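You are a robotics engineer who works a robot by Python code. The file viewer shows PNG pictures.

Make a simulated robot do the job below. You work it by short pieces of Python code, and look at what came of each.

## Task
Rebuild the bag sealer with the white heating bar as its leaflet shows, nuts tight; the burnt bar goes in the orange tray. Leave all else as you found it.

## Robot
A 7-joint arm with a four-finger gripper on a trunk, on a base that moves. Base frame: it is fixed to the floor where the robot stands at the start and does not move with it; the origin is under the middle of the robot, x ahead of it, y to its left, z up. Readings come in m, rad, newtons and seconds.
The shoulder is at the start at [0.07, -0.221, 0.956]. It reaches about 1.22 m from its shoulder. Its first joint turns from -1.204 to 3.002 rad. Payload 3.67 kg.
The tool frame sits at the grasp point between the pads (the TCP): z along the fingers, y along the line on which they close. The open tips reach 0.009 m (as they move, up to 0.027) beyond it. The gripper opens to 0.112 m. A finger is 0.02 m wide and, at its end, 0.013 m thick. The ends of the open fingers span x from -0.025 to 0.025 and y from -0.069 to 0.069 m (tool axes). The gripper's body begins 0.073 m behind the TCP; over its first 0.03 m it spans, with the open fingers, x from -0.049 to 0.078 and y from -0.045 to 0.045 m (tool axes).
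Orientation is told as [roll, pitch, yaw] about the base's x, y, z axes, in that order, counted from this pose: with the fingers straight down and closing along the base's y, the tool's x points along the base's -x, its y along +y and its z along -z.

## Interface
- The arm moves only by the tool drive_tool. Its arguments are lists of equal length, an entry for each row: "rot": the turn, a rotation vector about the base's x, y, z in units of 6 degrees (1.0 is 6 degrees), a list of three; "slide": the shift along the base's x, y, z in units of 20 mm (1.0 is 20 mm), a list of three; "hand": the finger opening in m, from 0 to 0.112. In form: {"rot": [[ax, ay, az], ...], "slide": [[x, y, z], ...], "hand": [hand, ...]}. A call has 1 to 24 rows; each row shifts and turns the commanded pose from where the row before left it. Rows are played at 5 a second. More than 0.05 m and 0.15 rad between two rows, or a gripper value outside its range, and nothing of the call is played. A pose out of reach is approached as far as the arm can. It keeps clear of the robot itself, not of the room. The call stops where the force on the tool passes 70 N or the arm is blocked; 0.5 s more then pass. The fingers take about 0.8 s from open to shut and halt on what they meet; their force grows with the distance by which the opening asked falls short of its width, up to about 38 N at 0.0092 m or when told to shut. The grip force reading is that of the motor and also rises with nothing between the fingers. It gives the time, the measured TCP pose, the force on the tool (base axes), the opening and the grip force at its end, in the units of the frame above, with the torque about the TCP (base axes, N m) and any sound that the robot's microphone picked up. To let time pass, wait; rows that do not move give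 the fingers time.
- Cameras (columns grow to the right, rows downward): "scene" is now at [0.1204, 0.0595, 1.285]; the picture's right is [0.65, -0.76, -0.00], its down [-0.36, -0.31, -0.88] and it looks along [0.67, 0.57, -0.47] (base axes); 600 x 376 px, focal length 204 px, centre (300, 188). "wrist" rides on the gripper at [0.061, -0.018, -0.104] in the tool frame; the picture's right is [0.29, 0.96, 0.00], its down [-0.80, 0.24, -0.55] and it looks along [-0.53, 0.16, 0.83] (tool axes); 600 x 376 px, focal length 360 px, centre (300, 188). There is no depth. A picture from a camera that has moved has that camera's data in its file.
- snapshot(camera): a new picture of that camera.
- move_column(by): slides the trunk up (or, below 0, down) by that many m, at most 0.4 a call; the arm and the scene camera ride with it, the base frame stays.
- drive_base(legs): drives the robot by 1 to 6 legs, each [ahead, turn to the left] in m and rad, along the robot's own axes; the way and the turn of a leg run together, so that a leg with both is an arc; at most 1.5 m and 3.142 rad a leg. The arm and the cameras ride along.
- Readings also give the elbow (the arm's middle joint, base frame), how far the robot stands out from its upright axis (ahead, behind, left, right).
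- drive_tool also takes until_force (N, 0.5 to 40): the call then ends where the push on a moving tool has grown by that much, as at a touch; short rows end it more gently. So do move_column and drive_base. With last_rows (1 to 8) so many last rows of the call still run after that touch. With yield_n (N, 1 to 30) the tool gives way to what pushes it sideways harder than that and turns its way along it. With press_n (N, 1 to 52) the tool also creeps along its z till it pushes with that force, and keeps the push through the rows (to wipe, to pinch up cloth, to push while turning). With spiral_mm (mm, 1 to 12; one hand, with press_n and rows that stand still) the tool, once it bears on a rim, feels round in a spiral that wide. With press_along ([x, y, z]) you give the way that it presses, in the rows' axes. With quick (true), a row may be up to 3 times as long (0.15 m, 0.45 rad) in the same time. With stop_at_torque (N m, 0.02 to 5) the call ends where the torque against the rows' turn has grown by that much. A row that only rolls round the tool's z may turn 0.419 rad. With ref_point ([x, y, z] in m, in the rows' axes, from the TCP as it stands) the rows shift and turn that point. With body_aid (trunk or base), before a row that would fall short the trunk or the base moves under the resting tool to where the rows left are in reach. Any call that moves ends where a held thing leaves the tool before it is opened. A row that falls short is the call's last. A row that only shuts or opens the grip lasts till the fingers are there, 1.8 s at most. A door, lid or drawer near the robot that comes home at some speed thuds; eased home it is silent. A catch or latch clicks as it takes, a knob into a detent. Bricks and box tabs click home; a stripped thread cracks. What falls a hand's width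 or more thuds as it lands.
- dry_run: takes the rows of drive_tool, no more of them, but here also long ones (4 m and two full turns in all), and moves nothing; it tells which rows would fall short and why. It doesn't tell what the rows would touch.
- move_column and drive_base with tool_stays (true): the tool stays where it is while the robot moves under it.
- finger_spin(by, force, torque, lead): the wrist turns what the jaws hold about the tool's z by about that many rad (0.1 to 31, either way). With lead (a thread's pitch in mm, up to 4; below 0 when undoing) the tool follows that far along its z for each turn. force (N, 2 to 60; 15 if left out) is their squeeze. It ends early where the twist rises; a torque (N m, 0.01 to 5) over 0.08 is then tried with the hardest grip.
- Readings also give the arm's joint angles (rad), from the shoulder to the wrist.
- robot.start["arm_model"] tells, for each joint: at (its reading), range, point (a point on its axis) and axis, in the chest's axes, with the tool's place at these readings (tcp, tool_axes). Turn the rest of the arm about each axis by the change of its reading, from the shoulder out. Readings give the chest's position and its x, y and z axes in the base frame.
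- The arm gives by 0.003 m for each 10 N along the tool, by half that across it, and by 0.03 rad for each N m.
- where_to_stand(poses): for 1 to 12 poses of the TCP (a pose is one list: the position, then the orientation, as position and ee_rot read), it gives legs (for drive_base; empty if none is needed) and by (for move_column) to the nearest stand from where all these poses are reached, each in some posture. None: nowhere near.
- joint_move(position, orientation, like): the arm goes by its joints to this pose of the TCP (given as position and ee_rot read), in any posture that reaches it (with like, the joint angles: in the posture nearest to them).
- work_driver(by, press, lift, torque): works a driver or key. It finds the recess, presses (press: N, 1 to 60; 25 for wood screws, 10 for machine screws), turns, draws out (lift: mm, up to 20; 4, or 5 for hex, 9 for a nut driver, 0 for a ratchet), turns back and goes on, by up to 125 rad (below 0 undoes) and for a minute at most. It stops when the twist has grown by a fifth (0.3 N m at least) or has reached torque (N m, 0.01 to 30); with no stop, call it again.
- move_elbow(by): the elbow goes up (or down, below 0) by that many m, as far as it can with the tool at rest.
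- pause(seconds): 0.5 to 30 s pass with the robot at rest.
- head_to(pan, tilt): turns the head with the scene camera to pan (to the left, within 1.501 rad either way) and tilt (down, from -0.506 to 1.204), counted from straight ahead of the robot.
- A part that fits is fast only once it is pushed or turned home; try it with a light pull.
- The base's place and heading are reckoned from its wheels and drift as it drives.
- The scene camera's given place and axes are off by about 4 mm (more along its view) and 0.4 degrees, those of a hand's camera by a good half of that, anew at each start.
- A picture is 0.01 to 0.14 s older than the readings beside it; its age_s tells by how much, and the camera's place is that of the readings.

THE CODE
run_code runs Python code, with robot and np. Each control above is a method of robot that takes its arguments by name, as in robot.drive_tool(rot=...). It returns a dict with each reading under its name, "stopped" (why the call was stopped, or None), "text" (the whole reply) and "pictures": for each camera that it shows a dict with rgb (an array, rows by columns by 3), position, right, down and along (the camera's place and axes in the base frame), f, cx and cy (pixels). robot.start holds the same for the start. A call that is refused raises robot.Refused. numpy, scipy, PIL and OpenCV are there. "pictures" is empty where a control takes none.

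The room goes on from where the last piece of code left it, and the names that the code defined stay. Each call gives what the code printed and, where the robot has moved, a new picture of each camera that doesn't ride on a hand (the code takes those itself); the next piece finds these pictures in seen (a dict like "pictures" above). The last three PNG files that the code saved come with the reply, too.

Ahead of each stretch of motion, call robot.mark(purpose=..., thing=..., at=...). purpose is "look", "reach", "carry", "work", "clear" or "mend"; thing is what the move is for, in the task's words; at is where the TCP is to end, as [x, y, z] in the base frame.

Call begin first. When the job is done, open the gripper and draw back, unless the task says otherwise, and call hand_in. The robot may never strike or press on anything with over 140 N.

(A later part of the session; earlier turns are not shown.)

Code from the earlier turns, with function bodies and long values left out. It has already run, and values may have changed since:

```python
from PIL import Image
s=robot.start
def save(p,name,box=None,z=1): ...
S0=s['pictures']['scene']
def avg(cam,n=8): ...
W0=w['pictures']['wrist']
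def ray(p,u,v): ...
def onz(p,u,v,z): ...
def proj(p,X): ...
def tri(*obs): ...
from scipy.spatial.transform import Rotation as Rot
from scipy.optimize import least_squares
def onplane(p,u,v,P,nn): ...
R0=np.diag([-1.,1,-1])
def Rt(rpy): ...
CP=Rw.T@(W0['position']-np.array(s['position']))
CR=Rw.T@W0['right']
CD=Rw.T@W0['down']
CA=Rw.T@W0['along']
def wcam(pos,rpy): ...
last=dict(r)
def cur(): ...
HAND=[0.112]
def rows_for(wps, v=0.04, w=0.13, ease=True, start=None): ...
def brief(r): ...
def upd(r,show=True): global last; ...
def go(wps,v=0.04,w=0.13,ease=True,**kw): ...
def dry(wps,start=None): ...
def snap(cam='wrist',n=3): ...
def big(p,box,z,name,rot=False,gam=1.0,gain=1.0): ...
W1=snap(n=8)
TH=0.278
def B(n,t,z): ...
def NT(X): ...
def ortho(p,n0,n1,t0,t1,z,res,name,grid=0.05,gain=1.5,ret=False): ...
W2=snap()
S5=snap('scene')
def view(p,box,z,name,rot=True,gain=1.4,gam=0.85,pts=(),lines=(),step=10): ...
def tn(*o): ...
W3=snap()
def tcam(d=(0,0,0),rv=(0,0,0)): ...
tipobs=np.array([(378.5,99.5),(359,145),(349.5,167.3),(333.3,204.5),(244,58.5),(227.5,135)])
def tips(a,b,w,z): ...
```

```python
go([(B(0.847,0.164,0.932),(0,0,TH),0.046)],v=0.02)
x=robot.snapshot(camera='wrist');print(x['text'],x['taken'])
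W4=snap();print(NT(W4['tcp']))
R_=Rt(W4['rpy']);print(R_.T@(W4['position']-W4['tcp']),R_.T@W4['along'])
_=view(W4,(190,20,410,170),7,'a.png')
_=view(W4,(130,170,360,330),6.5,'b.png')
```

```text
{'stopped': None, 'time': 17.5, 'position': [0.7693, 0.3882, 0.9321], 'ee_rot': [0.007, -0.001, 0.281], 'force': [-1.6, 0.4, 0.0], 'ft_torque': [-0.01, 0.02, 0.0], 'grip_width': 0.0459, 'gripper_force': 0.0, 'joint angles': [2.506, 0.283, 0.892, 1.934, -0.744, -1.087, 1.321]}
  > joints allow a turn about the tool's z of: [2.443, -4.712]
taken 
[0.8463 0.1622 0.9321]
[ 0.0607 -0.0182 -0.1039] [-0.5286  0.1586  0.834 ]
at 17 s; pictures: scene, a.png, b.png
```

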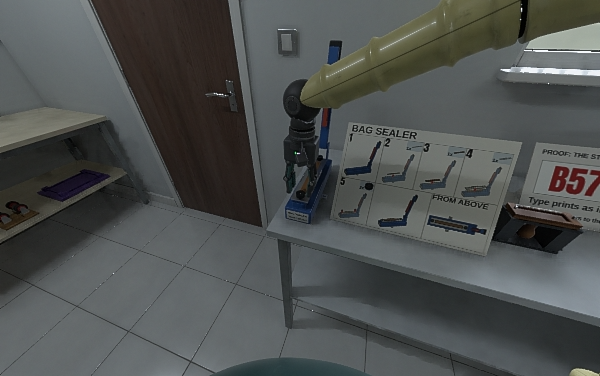

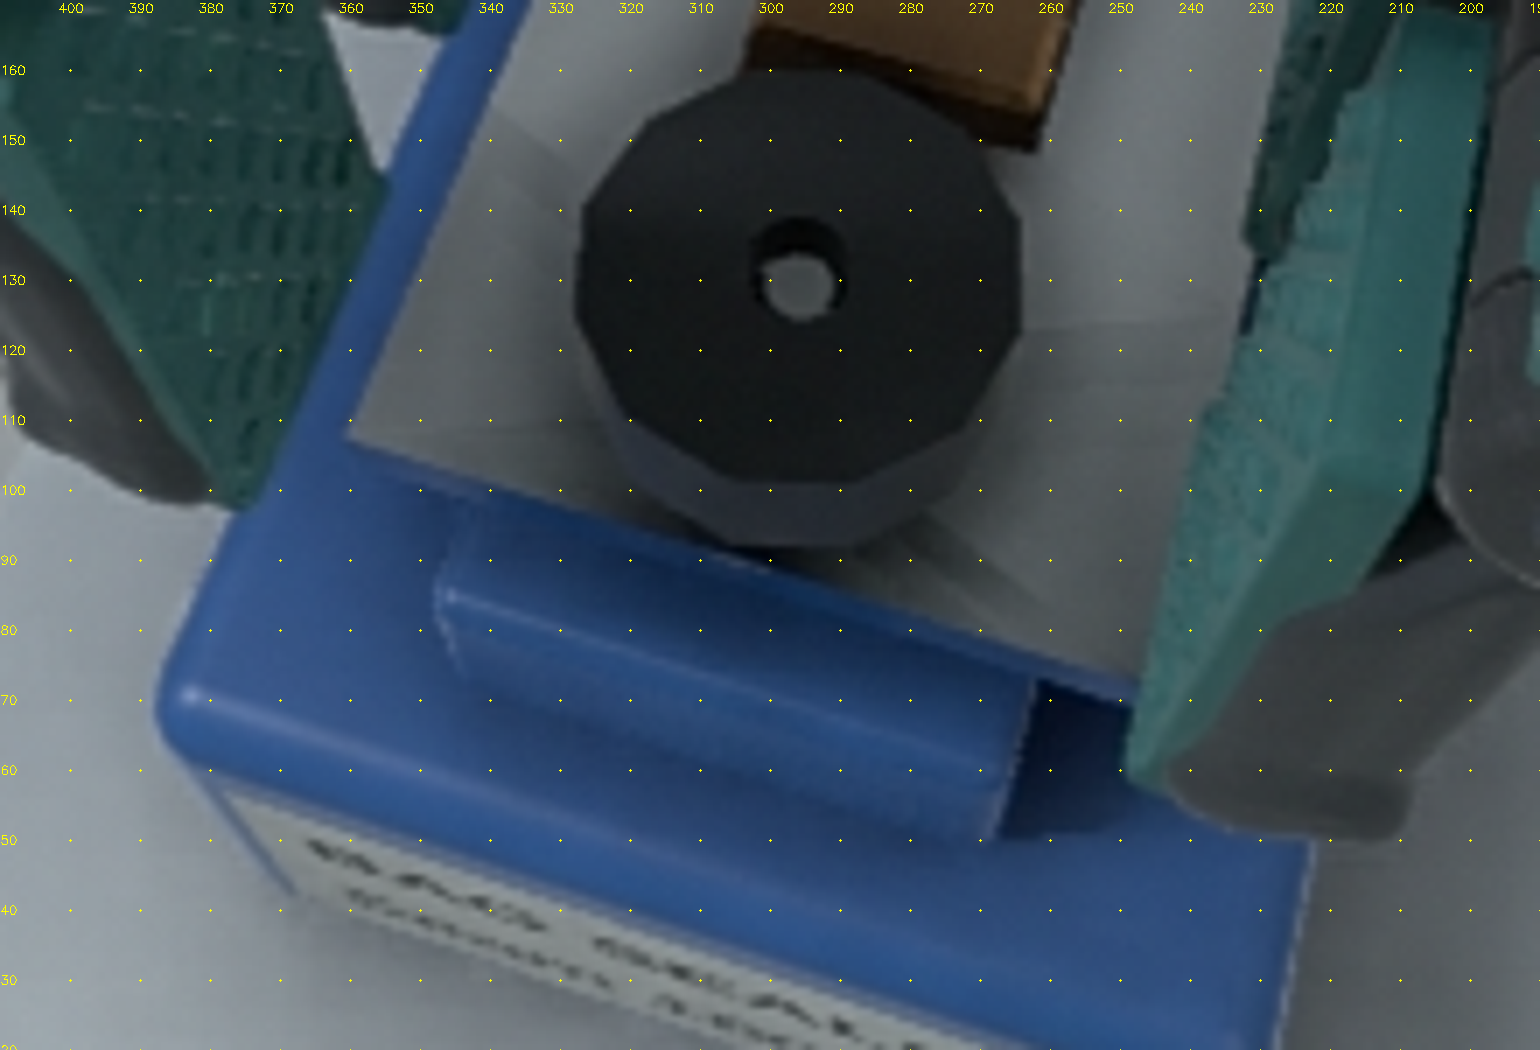

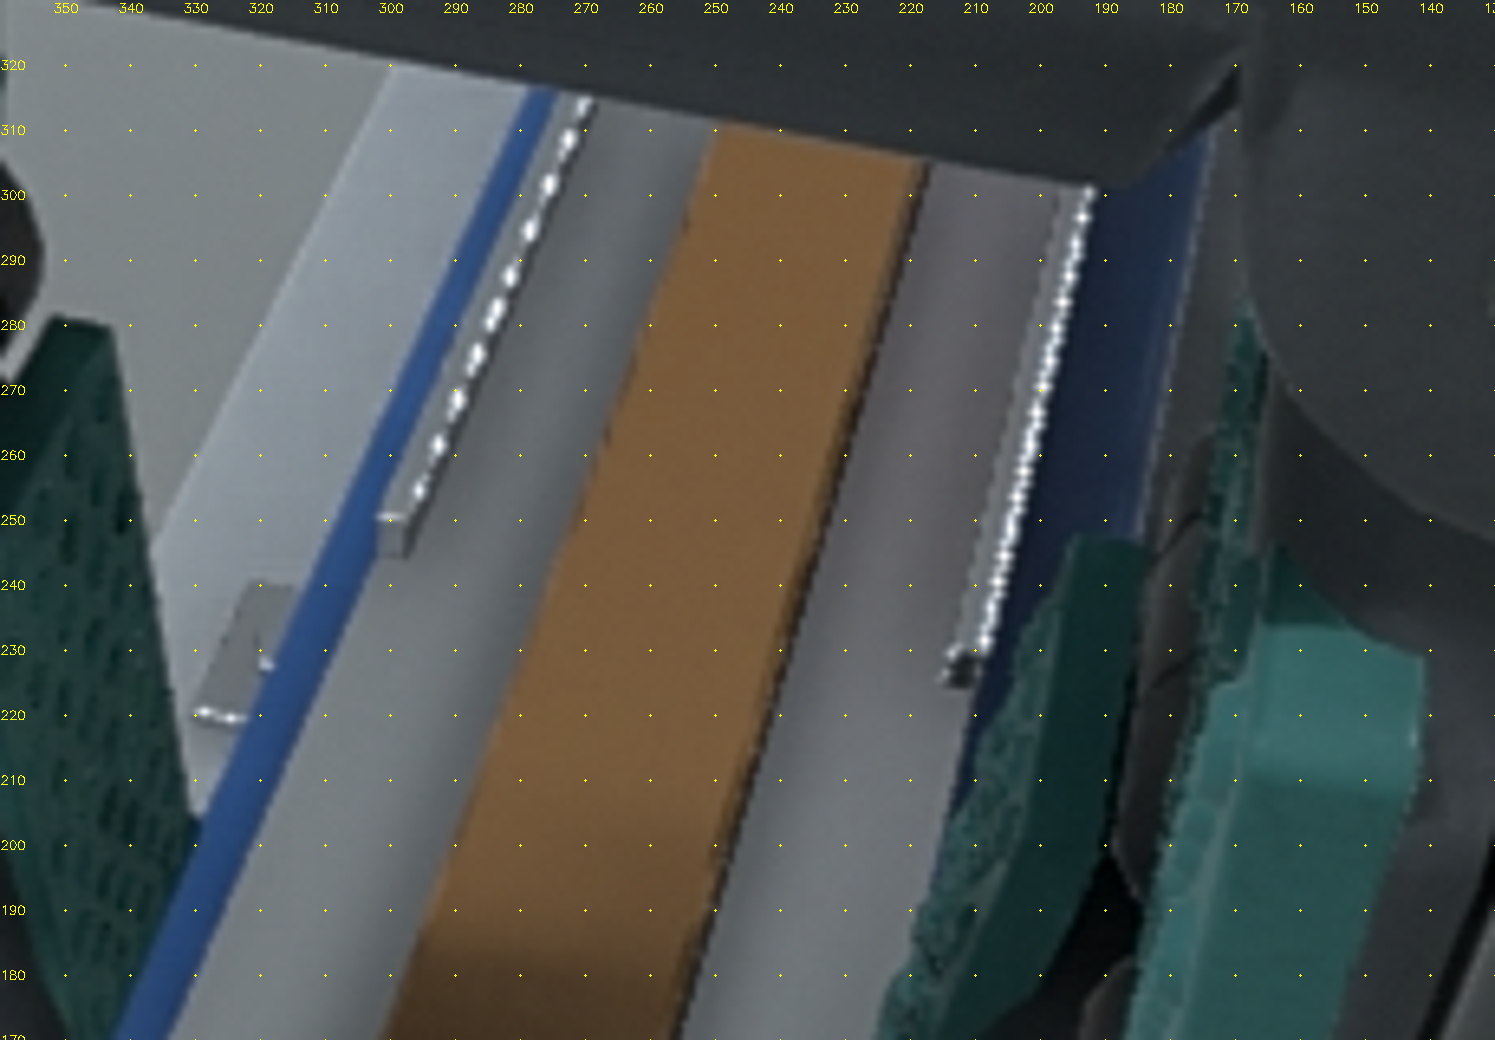

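```python
DC=np.array([0.0011,0.0022,0.0010])
def camR(W): return np.stack([W['right'],W['down'],W['along']],1)
# mean mount from all pictures so far
W0['tcp']=np.array(s['position']);W0['rpy']=np.array(s['ee_rot'])
MR=Rot.from_matrix([Rt(W['rpy']).T@camR(W) for W in (W0,W1,W2,W3,W4)]).mean().as_matrix();print(MR.T)
CR,CD,CA=MR.T;CP=np.array([0.0607,-0.0182,-0.104])
def fix(W):
    if 'pos0' not in W: W['pos0']=W['position'].copy()
    W['Rt']=camR(W)@MR.T; W['position']=W['pos0']+W['Rt']@DC; W['tc']=W['pos0']-W['Rt']@CP
    return W
f=lambda x:(proj(tcam((x[0],x[1],x[2])),tips(.025,x[3],x[4],.0262))-tipobs).ravel()
o=least_squares(f,[0,0,0,.005,.025]);print(o.x,o.fun.round(1));DC=o.x[:3]
for W in (W1,W2,W3,W4): fix(W);print(NT(W['tc']),NT(W['tcp']),Rot.from_matrix(W['Rt']@R0.T).as_euler('xyz'),W['rpy'])
print('hole');tn((W2,332.5,84.2),(W3,307.7,56.3),(W4,296.1,131.9))
print('nut vertices');tn((W3,314.8,85.2),(W4,305.3,160));tn((W3,300,85),(W4,289.5,160));tn((W3,336,65.5),(W4,327,141.3));tn((W3,337.3,49.5),(W4,328,125.8));tn((W3,279.3,61.5),(W4,264.5,138.3))
print('frame');tn((W2,370,71.5),(W3,366.5,38.3),(W4,360.7,107.5))
print('slot');tn((W2,309.3,98.8),(W3,275.3,80.5),(W4,262,148))
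print('cover');tn((W2,309.8,102),(W3,275,85),(W4,260.8,154.5))
print('tab');tn((W2,328.7,167.3),(W3,307.3,180.2),(W4,297.3,243.8));tn((W3,311,185.6),(W4,300,250.6))
print('lug');tn((W2,347,166.3),(W3,337.5,175.6),(W4,330,220.8));tn((W2,341,183),(W3,329,196.6),(W4,321.8,241.3))
```

```text
[[ 0.2878  0.9577  0.0001]
 [-0.7972  0.2397 -0.5541]
 [-0.5306  0.1594  0.8325]]
[0.0003 0.0024 0.0015 0.0053 0.0254] [ 0.4 -0.1 -0.1  0.2 -0.2  0.1 -0.1 -0.3 -0.3  0.   0.3  0.1]
[ 0.6086 -0.1348  1.0489] [ 0.6093 -0.1332  1.0481] [ 0.0007 -0.7712  0.1011] [ 0.003 -0.77   0.1  ]
[0.8366 0.1332 1.0523] [0.8372 0.134  1.0515] [-0.001   0.004   0.2626] [-0.003  0.004  0.264]
[0.8692 0.1641 0.9656] [0.8693 0.1642 0.9657] [-0.0019 -0.0012  0.2726] [-0.003 -0.002  0.273]
[0.846  0.162  0.9318] [0.8463 0.1622 0.9321] [0.0056 0.0013 0.2819] [ 0.007 -0.001  0.281]
hole
[0.8476 0.1636 0.8936] [[0.1, -0.1], [-0.3, 0.1], [0.2, 0.0]]
nut vertices
[0.8596 0.1712 0.8936] [[0.3, -0.0], [-0.3, -0.0]]
[0.8614 0.1643 0.8941] [[0.5, 0.0], [-0.5, -0.1]]
[0.8476 0.1776 0.8944] [[-0.4, -0.0], [0.4, 0.0]]
[0.8406 0.1756 0.8947] [[-0.6, -0.1], [0.6, 0.0]]
[0.8527 0.1514 0.8971] [[-0.3, -0.1], [0.3, 0.0]]
frame
[0.8349 0.1907 0.8772] [[-0.0, -0.5], [-0.3, 0.4], [0.4, 0.3]]
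slot
[0.8683 0.1523 0.8767] [[-0.1, -0.3], [-0.0, 0.2], [0.2, 0.3]]
cover
[0.8686 0.1525 0.883 ] [[-0.3, -0.4], [-0.2, 0.1], [0.7, 0.5]]
tab
[0.9248 0.1874 0.8751] [[-0.1, -0.2], [-0.2, 0.4], [0.3, -0.0]]
[0.924  0.1891 0.8812] [[-0.8, -0.1], [0.8, 0.1]]
lug
[0.9575 0.2257 0.8009] [[0.2, -0.0], [-0.7, 0.1], [0.4, -0.1]]
[0.9797 0.2259 0.8024] [[-0.1, -0.1], [-0.2, 0.2], [0.2, -0.0]]
at 17 s; pictures: none, as the robot has not moved
```

```python
def wsnap(n=3):
    W=fix(snap('wrist',n));W['grip']=last['grip_width'];print('tc',NT(W['tc']),Rot.from_matrix(W['Rt']@R0.T).as_euler('xyz'));return W
NF=B(0.8476,0.1636,0.8936)
go([(B(0.8476,0.1636,0.9075),(0,0,TH+0.02),0.04)],v=0.012)
W5=wsnap()
_=view(W5,(170,60,410,260),5.5,'a.png',pts=[NF])
```

```text
{'stopped': None, 'time': 18.8, 'position': [0.7709, 0.3883, 0.9077], 'ee_rot': [-0.002, -0.002, 0.299], 'force': [0.3, -1.0, -0.8], 'ft_torque': [-0.01, 0.01, 0.0], 'grip_width': 0.0399, 'gripper_force': 0.1, 'joint angles': [2.487, 0.264, 0.869, 1.946, -0.764, -1.049, 1.314]}
  > joints allow a turn about the tool's z of: [2.443, -4.712]
tc [0.8476 0.1622 0.9077] [-0.0014 -0.0012  0.3003]
at 19 s; pictures: scene, a.png
```

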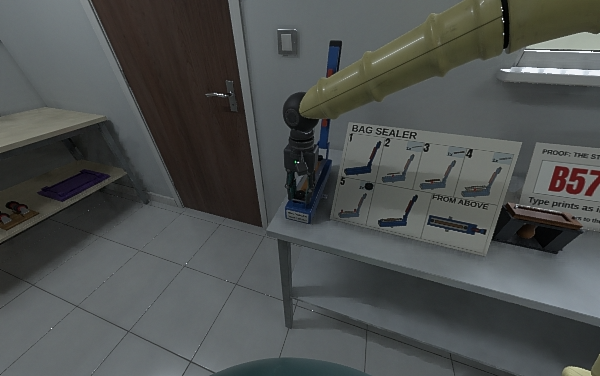

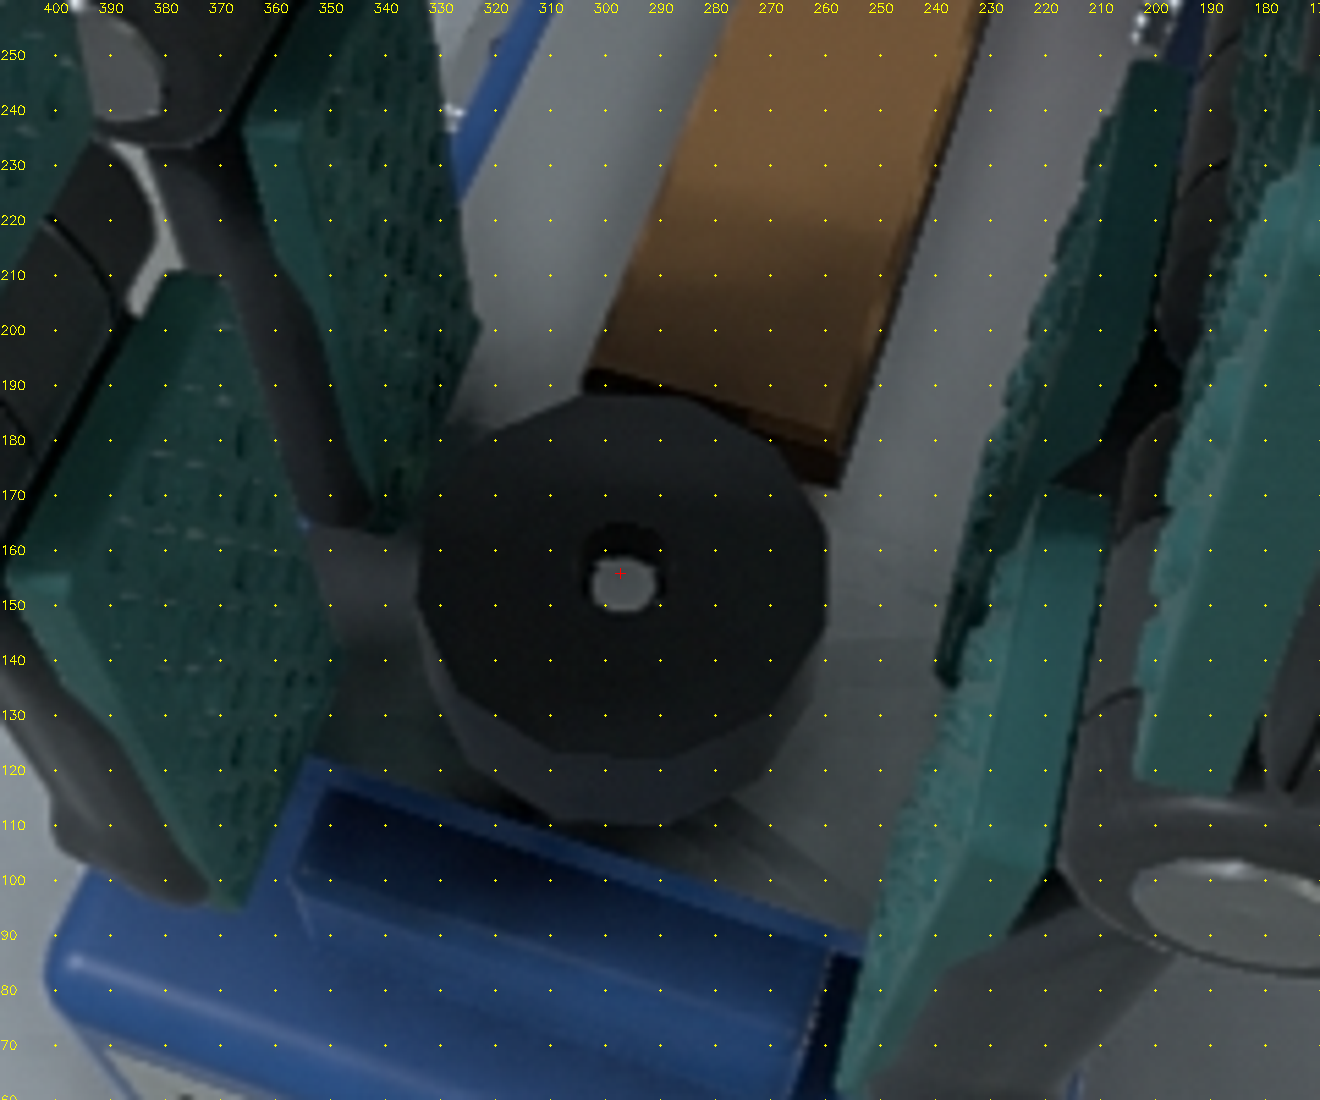

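```python
robot.mark(purpose="work",thing="front nut",at=B(0.8476,0.1636,0.925).tolist())
def nudge(dn=0,dt=0,dz=0,rv=(0,0,0),hand=None,n=1,**kw):
    if hand is not None: HAND[0]=hand
    return upd(robot.drive_tool(rot=[(np.array(rv)/np.radians(6)/n).tolist()]*n,slide=[(B(dn,dt,dz)/0.02/n).tolist()]*n,hand=[HAND[0]]*n,**kw))
nudge(0,0.0014,0.0048,hand=0.036)
W6=wsnap()
r=upd(robot.finger_spin(by=-6.28,force=25,torque=1.5,lead=-1.0))
W7=wsnap()
_=view(W7,(100,20,500,330),3.5,'a.png',pts=[NF],step=20)
```

```text
{'stopped': None, 'time': 19.4, 'position': [0.7694, 0.3899, 0.9121], 'ee_rot': [-0.002, -0.002, 0.301], 'force': [0.8, -0.3, -0.5], 'ft_torque': [-0.01, 0.0, -0.02], 'grip_width': 0.0358, 'gripper_force': 0.0, 'joint angles': [2.491, 0.262, 0.874, 1.941, -0.759, -1.056, 1.312]}
  > joints allow a turn about the tool's z of: [2.443, -4.712]
tc [0.8467 0.1647 0.9114] [-0.0014 -0.0022  0.3   ]
{'stopped': None, 'time': 32.0, 'position': [0.7723, 0.3919, 0.9146], 'ee_rot': [0.007, -0.002, -2.843], 'force': [-0.2, 0.2, -0.3], 'ft_torque': [0.03, -0.02, 0.02], 'grip_width': 0.0366, 'gripper_force': 0.1, 'joint angles': [2.292, 0.384, 1.114, 1.93, -0.97, -1.253, -1.667]}
  > mean force: [-0.85, 0.22, -1.84]
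  > fingers rolled: -6.283
  > strokes: 3
tc [0.8497 0.1659 0.9164] [ 0.0058 -0.0033 -2.8444]
at 32 s; pictures: scene, a.png
```

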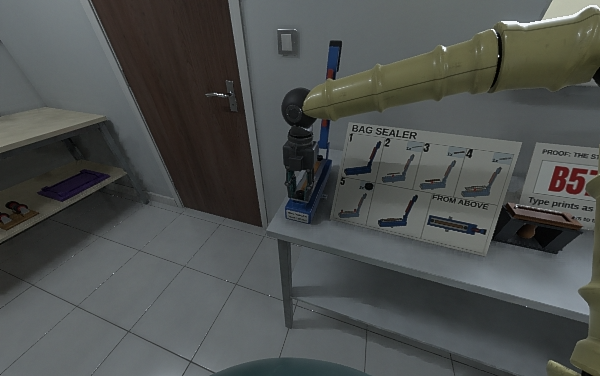

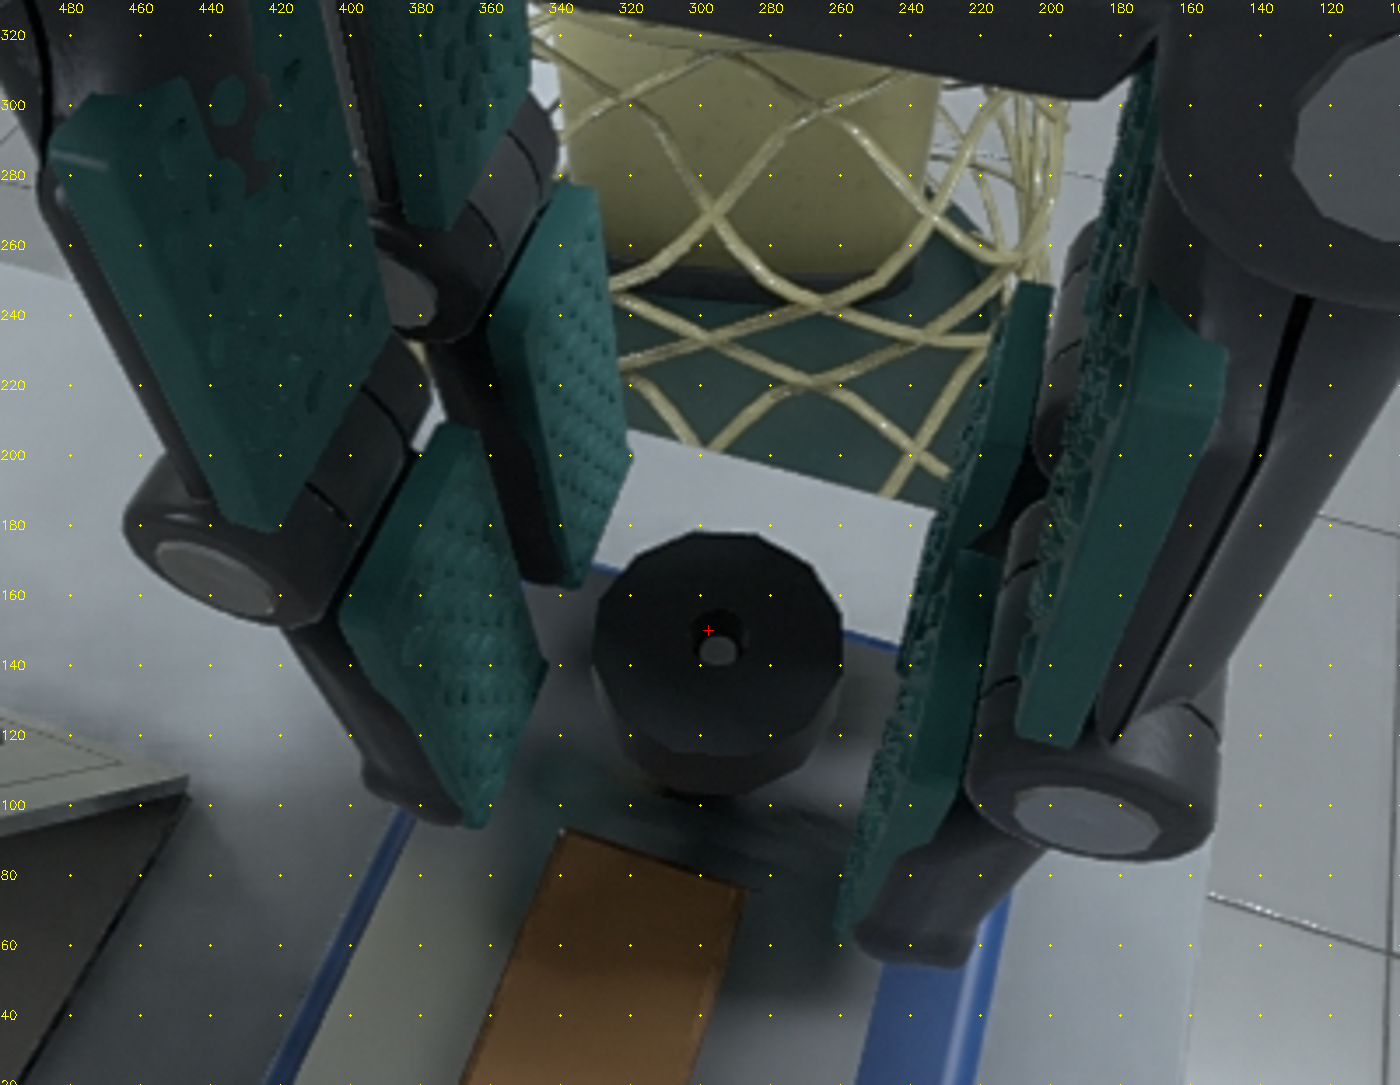

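```python
a=view(W6,(250,95,345,195),8,None,gain=2.5);b=view(W7,(250,95,345,195),8,None,gain=2.5)
Image.fromarray(np.hstack([a,b])).save('a.png')
_=view(W7,(200,0,440,120),6,'b.png')
print(r['text'])
```

```text
time: 32.0
position: [0.7723, 0.3919, 0.9146]
ee_rot: [0.007, -0.002, -2.843]
force: [-0.2, 0.2, -0.3]
mean force: [-0.85, 0.22, -1.84]
ft_torque: [0.03, -0.02, 0.02]
grip_width: 0.0366
gripper_force: 0.1
joint angles: [2.292, 0.384, 1.114, 1.93, -0.97, -1.253, -1.667]
elbow: [0.8374, -0.0623, 1.2682]
trunk travel left (down, up): [-0.404, 0.436]
robot x, y, heading: [0.2561, 0.0639, 0.486]
stands out: [0.699, 0.28, 0.3, 0.472]
chest position: [0.2553, 0.0647, 0.9559]
chest axes: [[0.884, 0.4675, -0.0002], [-0.4675, 0.884, 0.0003], [0.0003, -0.0001, 1.0]]
head pan, tilt: [0.099, 0.649]
fingers rolled: -6.283
strokes: 3
at 32 s; pictures: a.png, b.png
```

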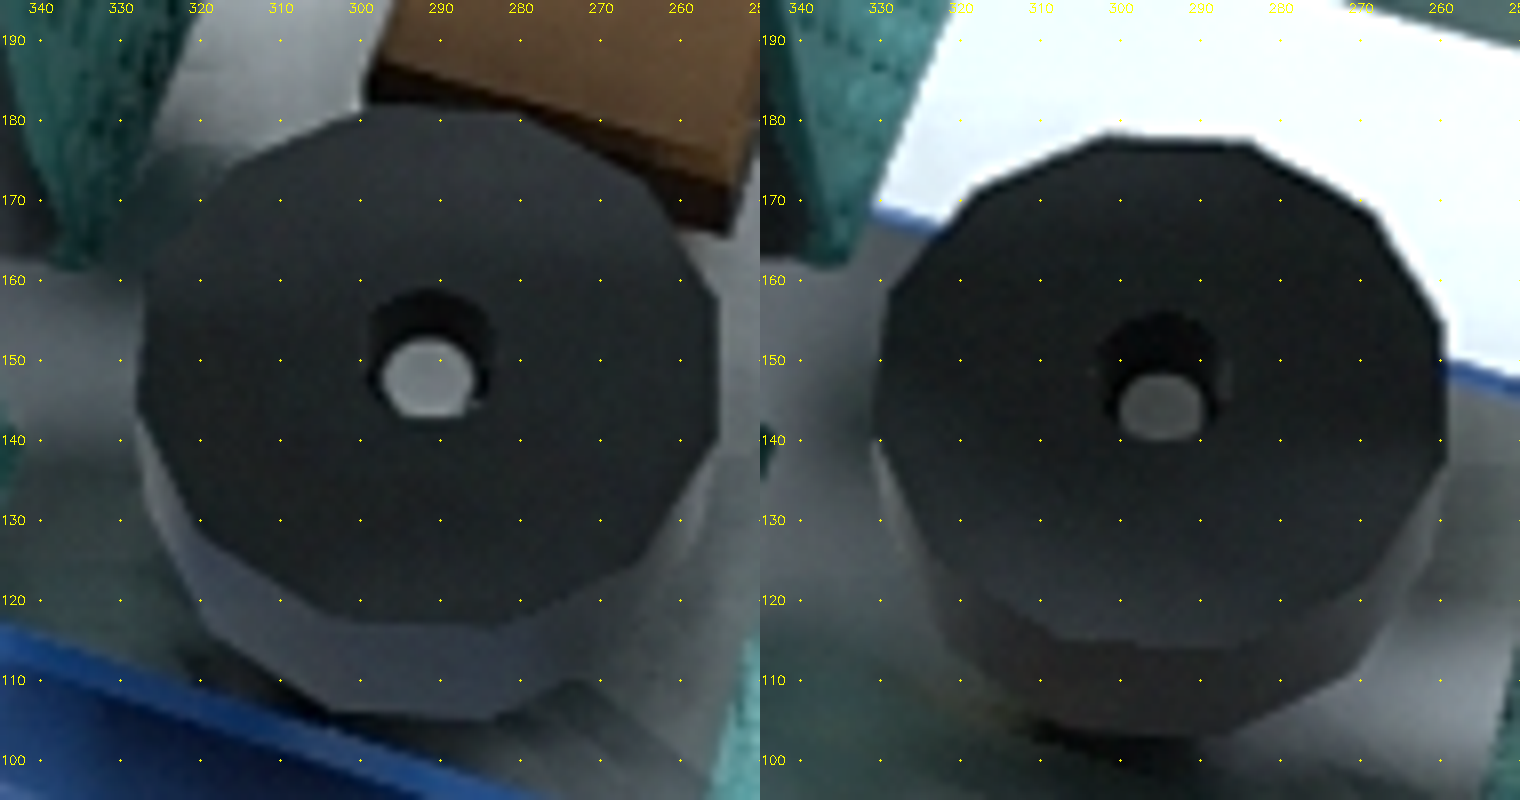

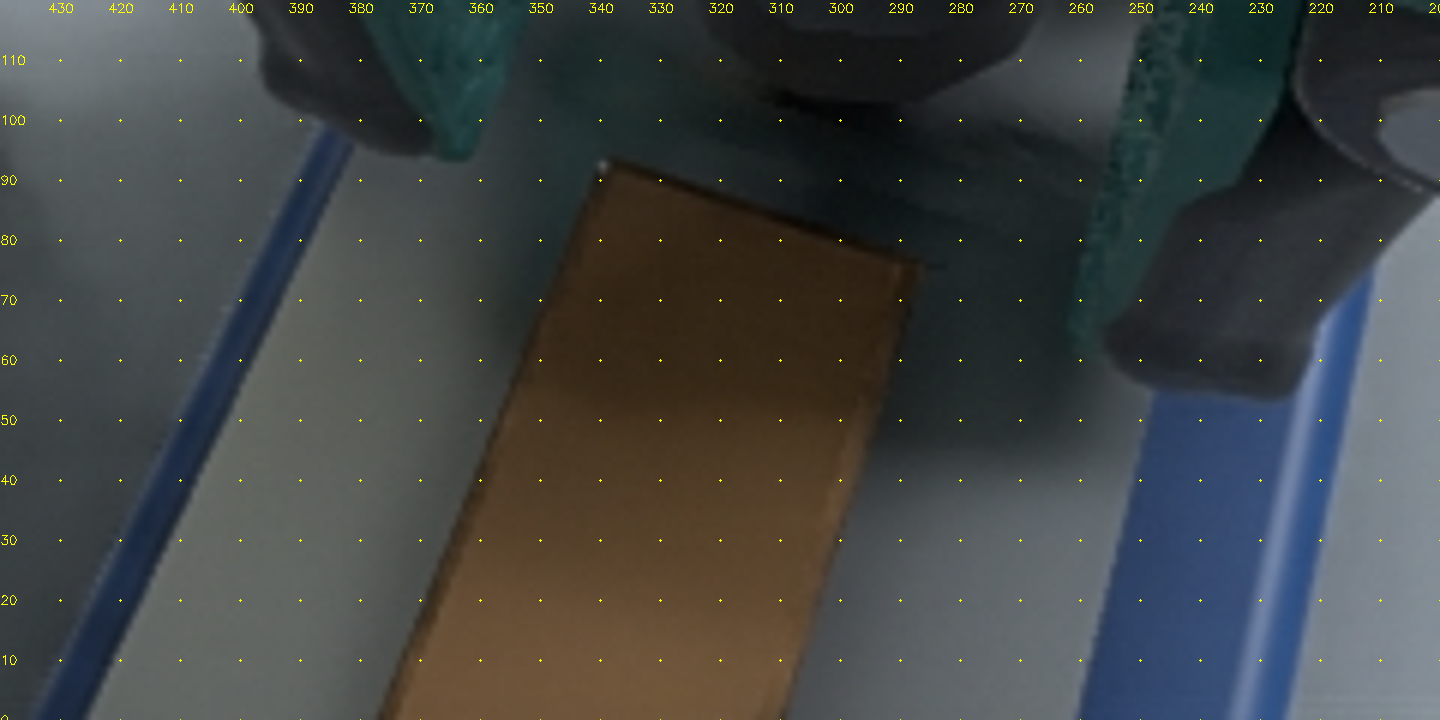

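```python
W7b=wsnap()
print(NT(onz(W5,296.8,156.7,0.8936)),NT(onz(W6,291.1,150.8,0.8936)),NT(onz(W7,295,148,0.8946)))
tn((W4,260.8,154.5),(W7,339.5,92.5),(W3,275,85))
tn((W6,291.1,150.8),(W7,295,146.8))
print(np.abs(W7b['rgb']-W7['rgb']).mean())
AM=s['arm_model']
def fk(q,r=None):
    r=r or last
    p_=np.array(AM['tcp']);R_=np.array(AM['tool_axes']).T
    for i in range(6,-1,-1):
        Q=Rot.from_rotvec(np.array(AM['axis'][i])/np.linalg.norm(AM['axis'][i])*(q[i]-AM['at'][i])).as_matrix();c=np.array(AM['point'][i])
        p_=c+Q@(p_-c);R_=Q@R_
    C=np.array(r['chest axes']).T
    return np.array(r['chest position'])+C@p_,C@R_
print(NT(fk(last['joint angles'])[0]),NT(last['position']))
```

```text
tc [0.8497 0.1659 0.9164] [ 0.0058 -0.0033 -2.8444]
[0.848  0.1635 0.8936] [0.8473 0.1639 0.8936] [0.8487 0.165  0.8946]
[0.87   0.1528 0.8794] [[1.1, -0.6], [1.3, 0.2], [-0.0, 0.5]]
[0.848  0.1644 0.8921] [[0.9, -0.0], [0.9, 0.0]]
2.342089243498818
[0.8489 0.1656 0.916 ] [0.8502 0.1649 0.9146]
at 32 s; pictures: none, as the robot has not moved
```

```python
nudge(-0.0012,-0.001,-0.003,hand=0.0366)
r=upd(robot.finger_spin(by=-25,force=15,lead=-1.0))
W8=wsnap()
_=view(W8,(200,60,400,230),6,'a.png',pts=[NF],gain=2)
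```

```text
{'stopped': None, 'time': 32.5, 'position': [0.77, 0.3894, 0.9109], 'ee_rot': [0.007, -0.002, -2.843], 'force': [0.3, 0.3, 1.0], 'ft_torque': [0.04, -0.01, 0.02], 'grip_width': 0.0366, 'gripper_force': 0.0, 'joint angles': [2.292, 0.386, 1.108, 1.939, -0.974, -1.248, -1.662]}
  > joints allow a turn about the tool's z of: [4.189, -1.396]
{'stopped': 'it has come off its thread and is still held', 'time': 82.5, 'position': [0.7717, 0.3913, 0.9199], 'ee_rot': [0.003, 0.0, -1.754], 'force': [0.4, 0.1, 0.2], 'ft_torque': [-0.01, -0.01, 0.0], 'grip_width': 0.0241, 'gripper_force': 37.4, 'joint angles': [2.351, 0.363, 1.056, 1.932, -0.922, -1.206, -2.787]}
  > fingers rolled: -19.897
  > strokes: 7
  > stopped: it has come off its thread and is still held
tc [0.8478 0.1645 0.9196] [ 0.0034  0.0014 -1.7581]
at 83 s; pictures: scene, a.png
```

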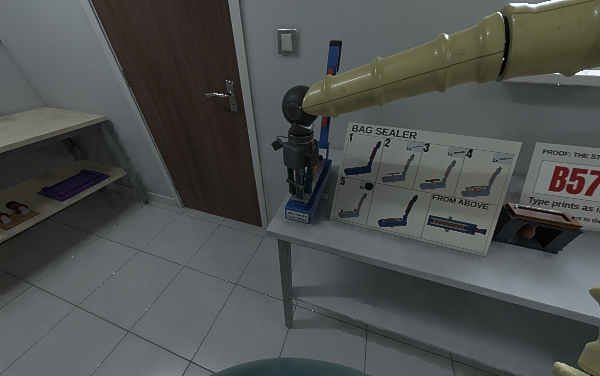

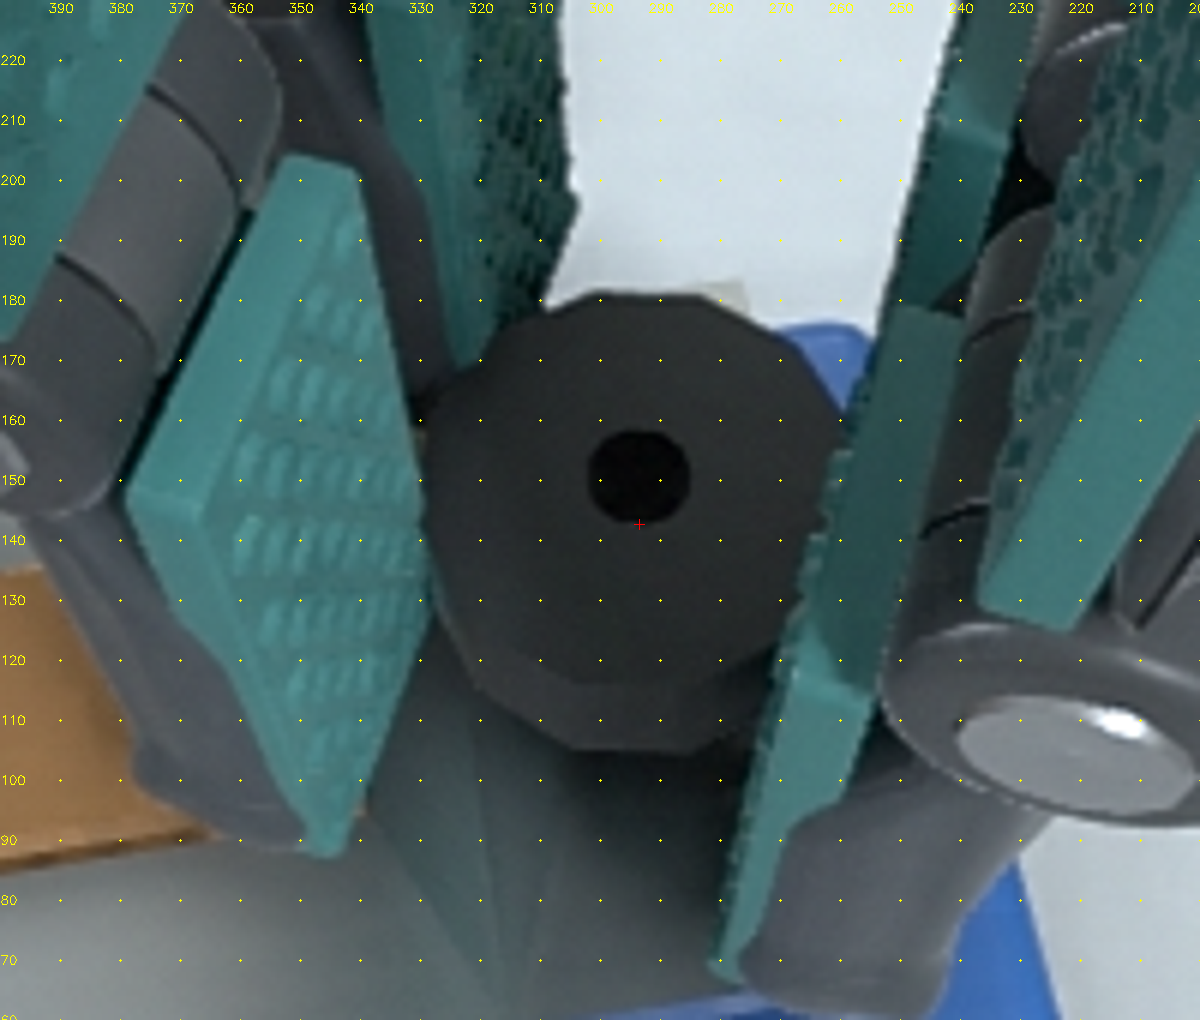

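```python
ZT=0.799
_=ortho(S5,0.7,1.2,-0.7,0.3,ZT,0.0007,'b.png',0.05)
_=ortho(W2,0.75,1.0,-0.1,0.3,ZT,0.0005,'c.png',0.05)
robot.mark(purpose="carry",thing="front nut",at=B(0.81,0.04,0.833).tolist())
HAND[0]=0.0
nudge(0,0,0.03,n=3)
W9=wsnap()
_=view(W9,(100,0,500,300),3.5,'a.png',pts=[NF],step=20)
```

```text
{'stopped': None, 'time': 83.6, 'position': [0.771, 0.3912, 0.9494], 'ee_rot': [0.003, 0.0, -1.754], 'force': [-0.3, 1.1, -0.3], 'ft_torque': [0.0, 0.01, -0.01], 'grip_width': 0.0241, 'gripper_force': 37.5, 'joint angles': [2.377, 0.368, 1.075, 1.909, -0.887, -1.248, -2.808]}
  > joints allow a turn about the tool's z of: [3.84, -0.349]
tc [0.8482 0.1635 0.9491] [ 0.0038  0.0002 -1.7561]
at 84 s; pictures: scene, b.png, c.png, a.png
```

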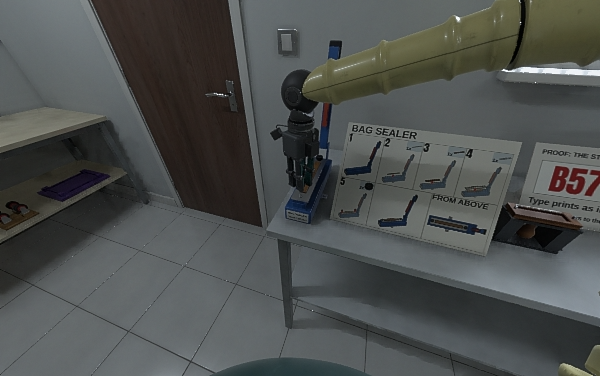

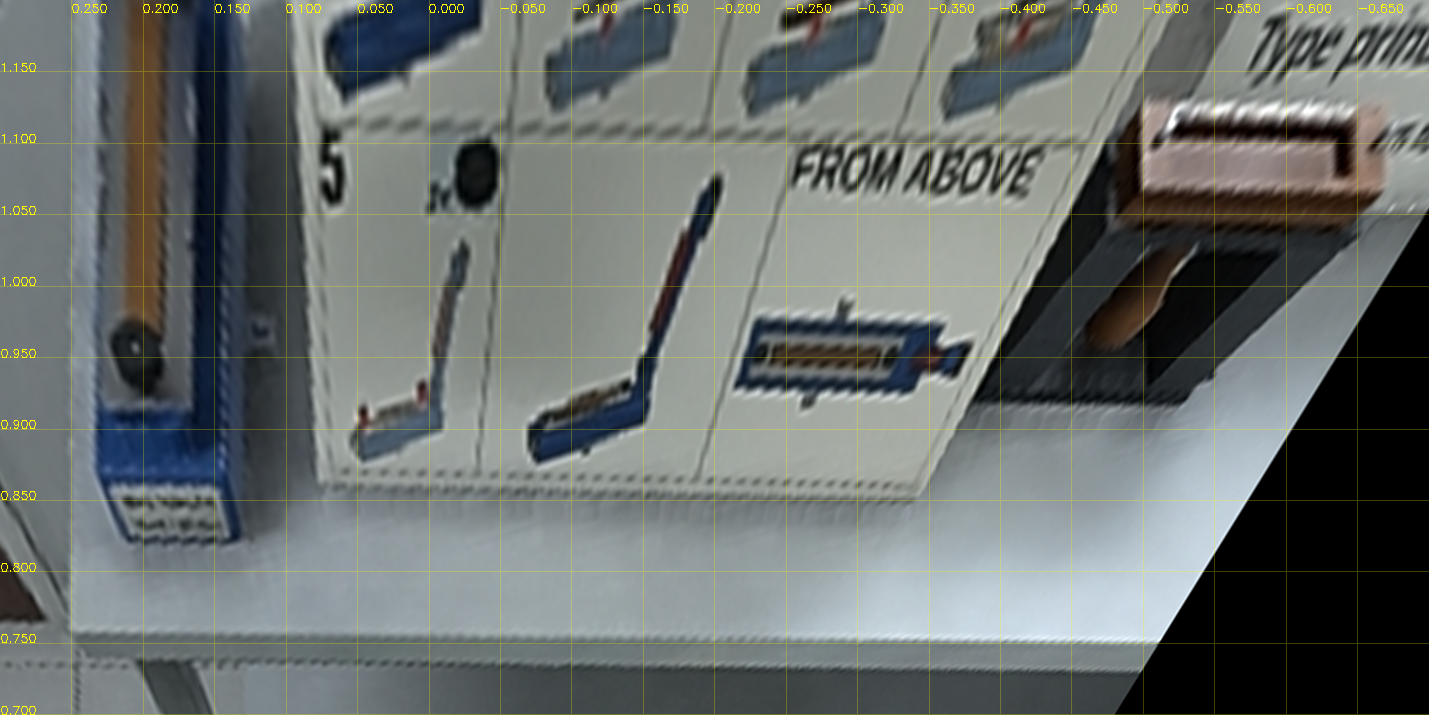

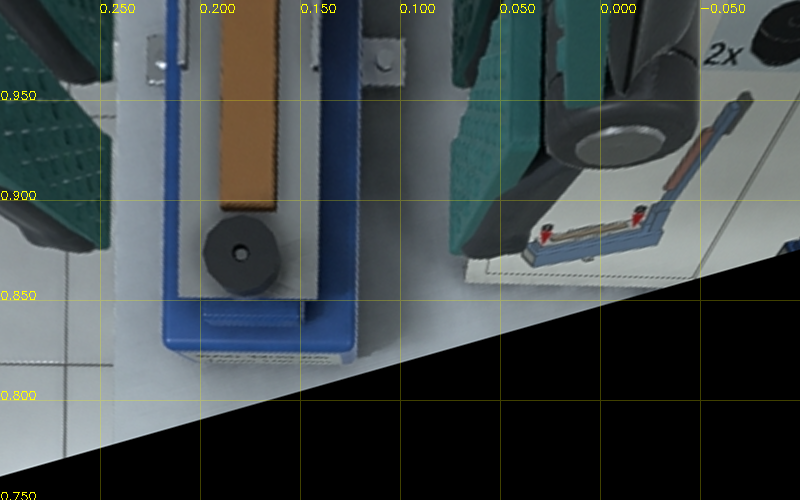

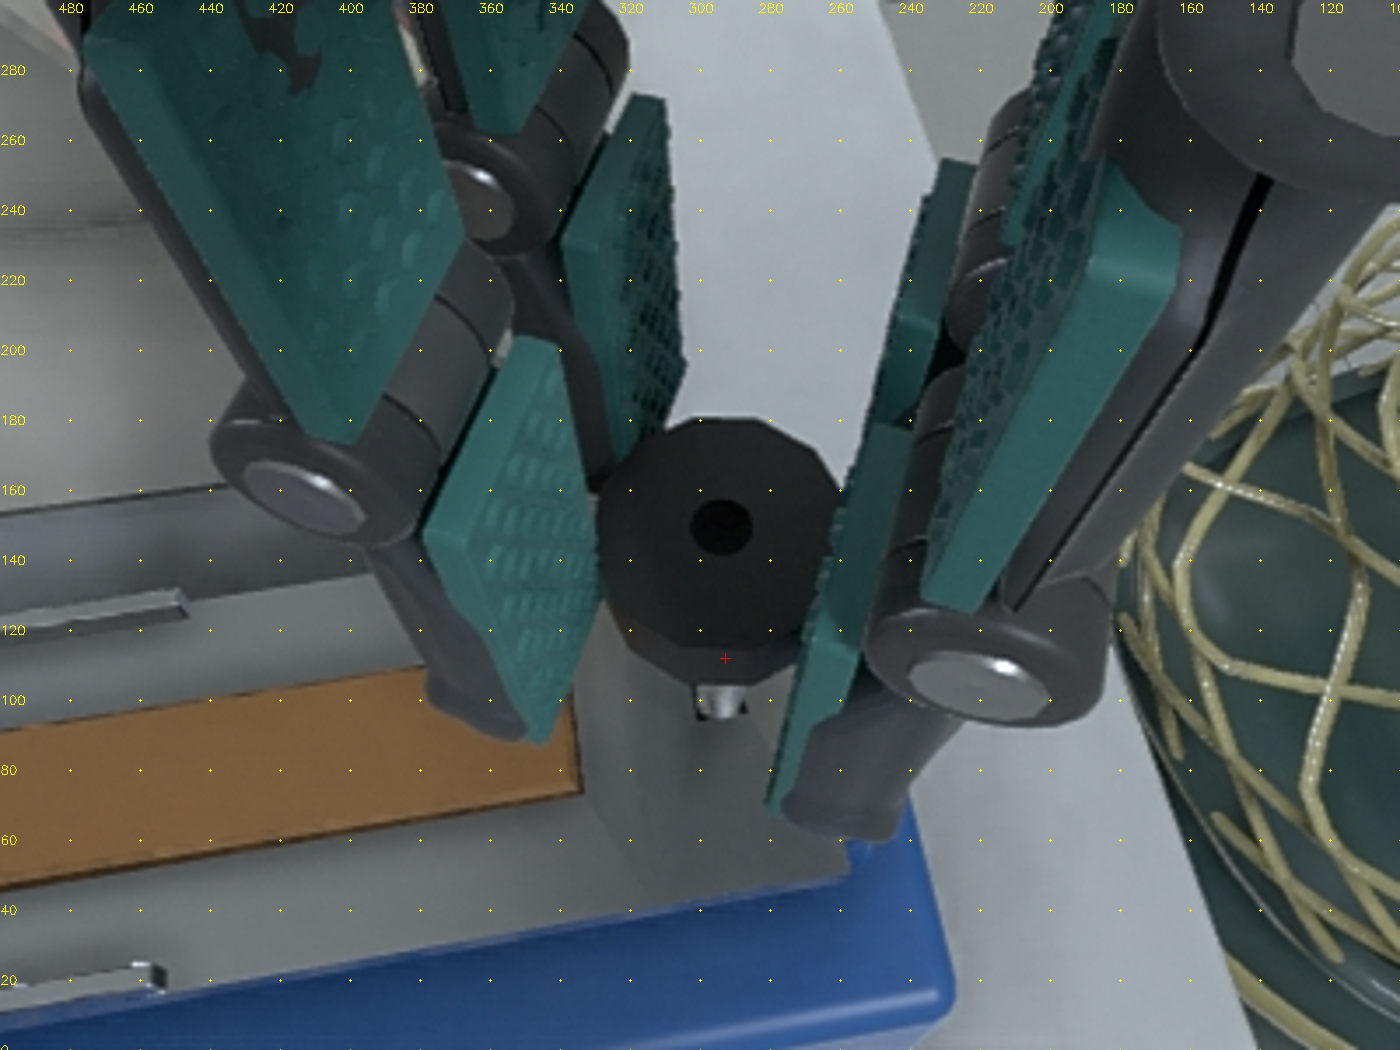

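```python
Y90=TH+np.pi/2
wp=[(B(0.80,0.06,0.95),(0,0,-1.754-1.5),None),(B(0.808,0.02,0.848),(0,0,Y90),None)]
dry(wp)
go(wp,v=0.03,w=0.145)
r=nudge(0,0,-0.024,n=12,until_force=3)
print(NT(r['position']))
W10=wsnap()
_=view(W10,(100,0,500,300),3.5,'a.png',step=20)
```

```text
every row is in reach
{'stopped': None, 'time': 88.1, 'position': [0.7711, 0.2387, 0.8476], 'ee_rot': [0.002, 0.002, 1.847], 'force': [-0.5, -0.6, 0.2], 'ft_torque': [-0.02, -0.01, 0.01], 'grip_width': 0.0241, 'gripper_force': 37.8, 'joint angles': [2.791, 0.12, 0.391, 2.246, -0.398, -0.651, -0.7]}
  > joints allow a turn about the tool's z of: [1.745, -2.967]
{'stopped': "stopped in row 10: the force on the tool changed by as much as was asked; the commanded pose now lies on the row's line, as far along as the tool got", 'time': 90.5, 'position': [0.7711, 0.2395, 0.8345], 'ee_rot': [0.001, 0.001, 1.846], 'force': [0.5, -0.2, 1.7], 'ft_torque': [-0.06, -0.02, -0.02], 'grip_width': 0.0241, 'gripper_force': 37.7, 'joint angles': [2.77, 0.106, 0.386, 2.251, -0.405, -0.62, -0.695]}
  > joints allow a turn about the tool's z of: [1.745, -2.967]
  > stopped in row 10: the force on the tool changed by as much as was asked; the commanded pose now lies on the row's line, as far along as the tool got
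[0.8072 0.0187 0.8345]
tc [0.8081 0.0195 0.834 ] [0.0018 0.0015 1.8476]
at 90 s; pictures: scene, a.png
```

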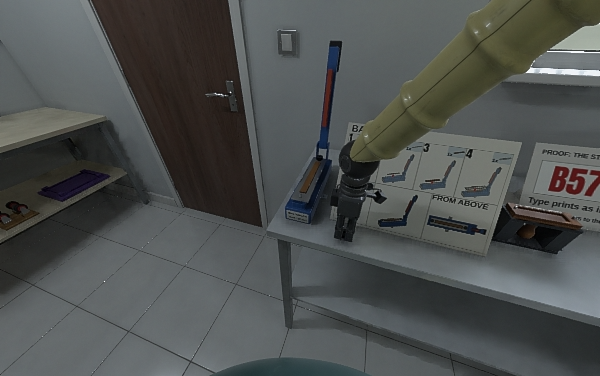

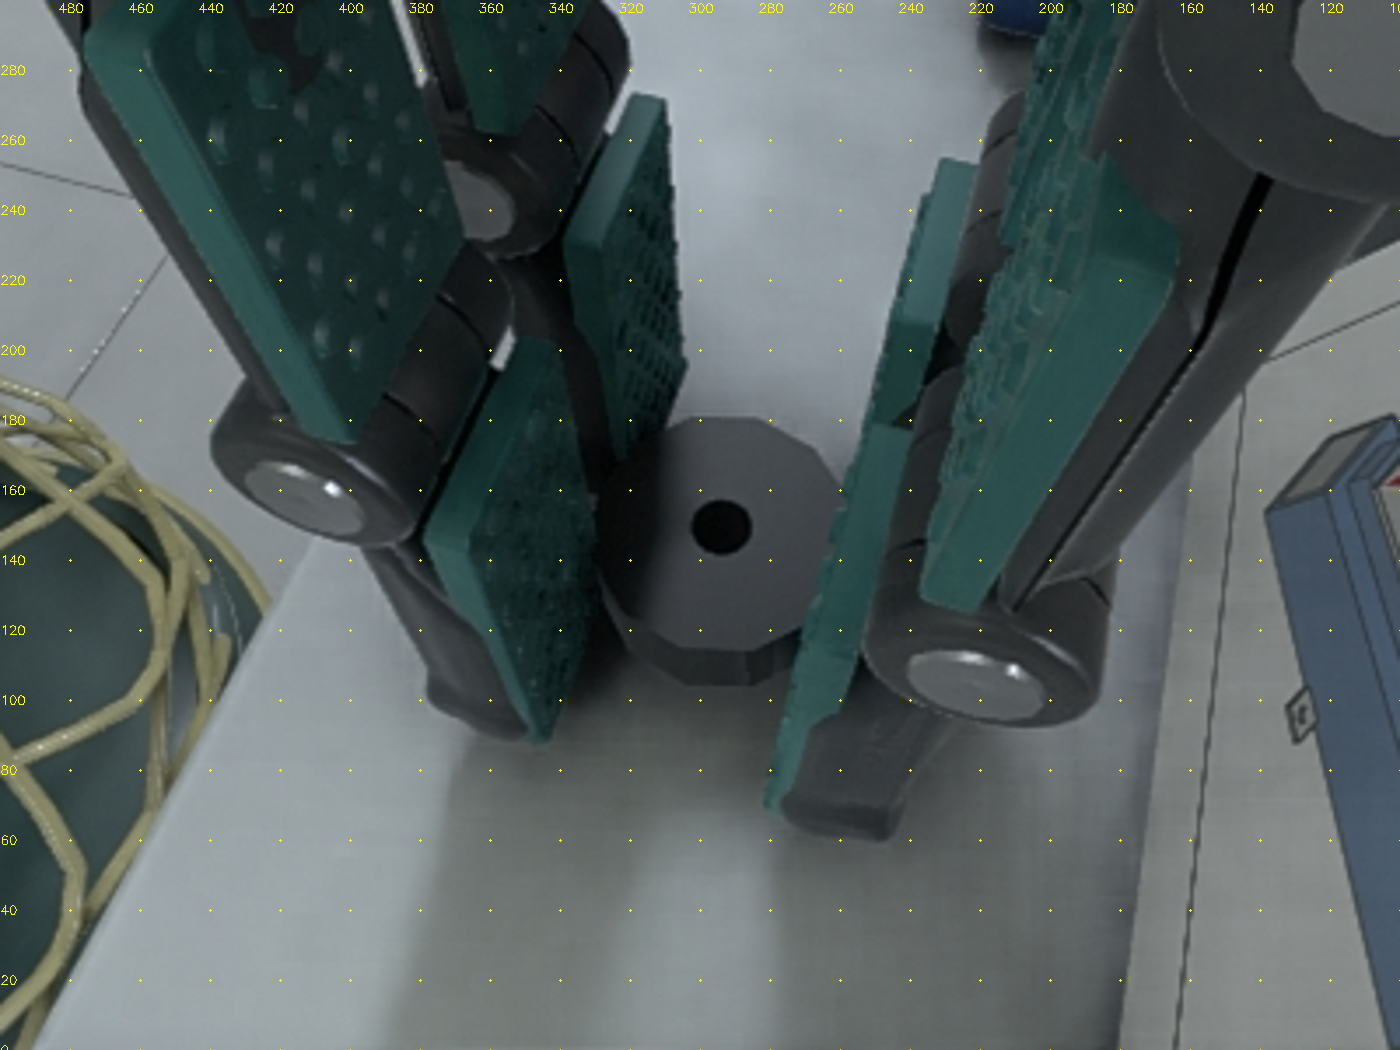

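```python
ZT=0.80
NUT1=B(0.8077,0.0191,0.816)
S6=snap('scene',8)
_=view(S6,(295,30,365,170),9,'a.png',False,gain=2)
_=view(S0,(325,80,395,220),9,'b.png',False,gain=2)
print(NT(onz(W2,258.5,296,0.8936)),NT(onz(W2,332.5,84.2,0.8936)))
print('frame corners',[NT(onz(W2,u,v,0.877)) for u,v in[(370,71.5),(301.5,49.8),(280.5,296),(233.7,287.5)]])
print('cover',[NT(onz(W2,u,v,0.883)) for u,v in[(274,276.2),(255,273),(334,109),(309.8,102)]])
print('base rear',[NT(onz(W2,u,v,0.855)) for u,v in[(280,308),(218,297)]])
```

```text
[1.0891 0.1606 0.8936] [0.8477 0.1636 0.8936]
frame corners [array([0.8352, 0.1909, 0.877 ]), array([0.8343, 0.1362, 0.877 ]), array([1.102 , 0.1877, 0.877 ]), array([1.1026, 0.1332, 0.877 ])]
cover [array([1.0659, 0.1717, 0.883 ]), array([1.0667, 0.1509, 0.883 ]), array([0.8691, 0.1729, 0.883 ]), array([0.8688, 0.1529, 0.883 ])]
base rear [array([1.1503, 0.1982, 0.855 ]), array([1.151 , 0.1186, 0.855 ])]
at 90 s; pictures: a.png, b.png
```

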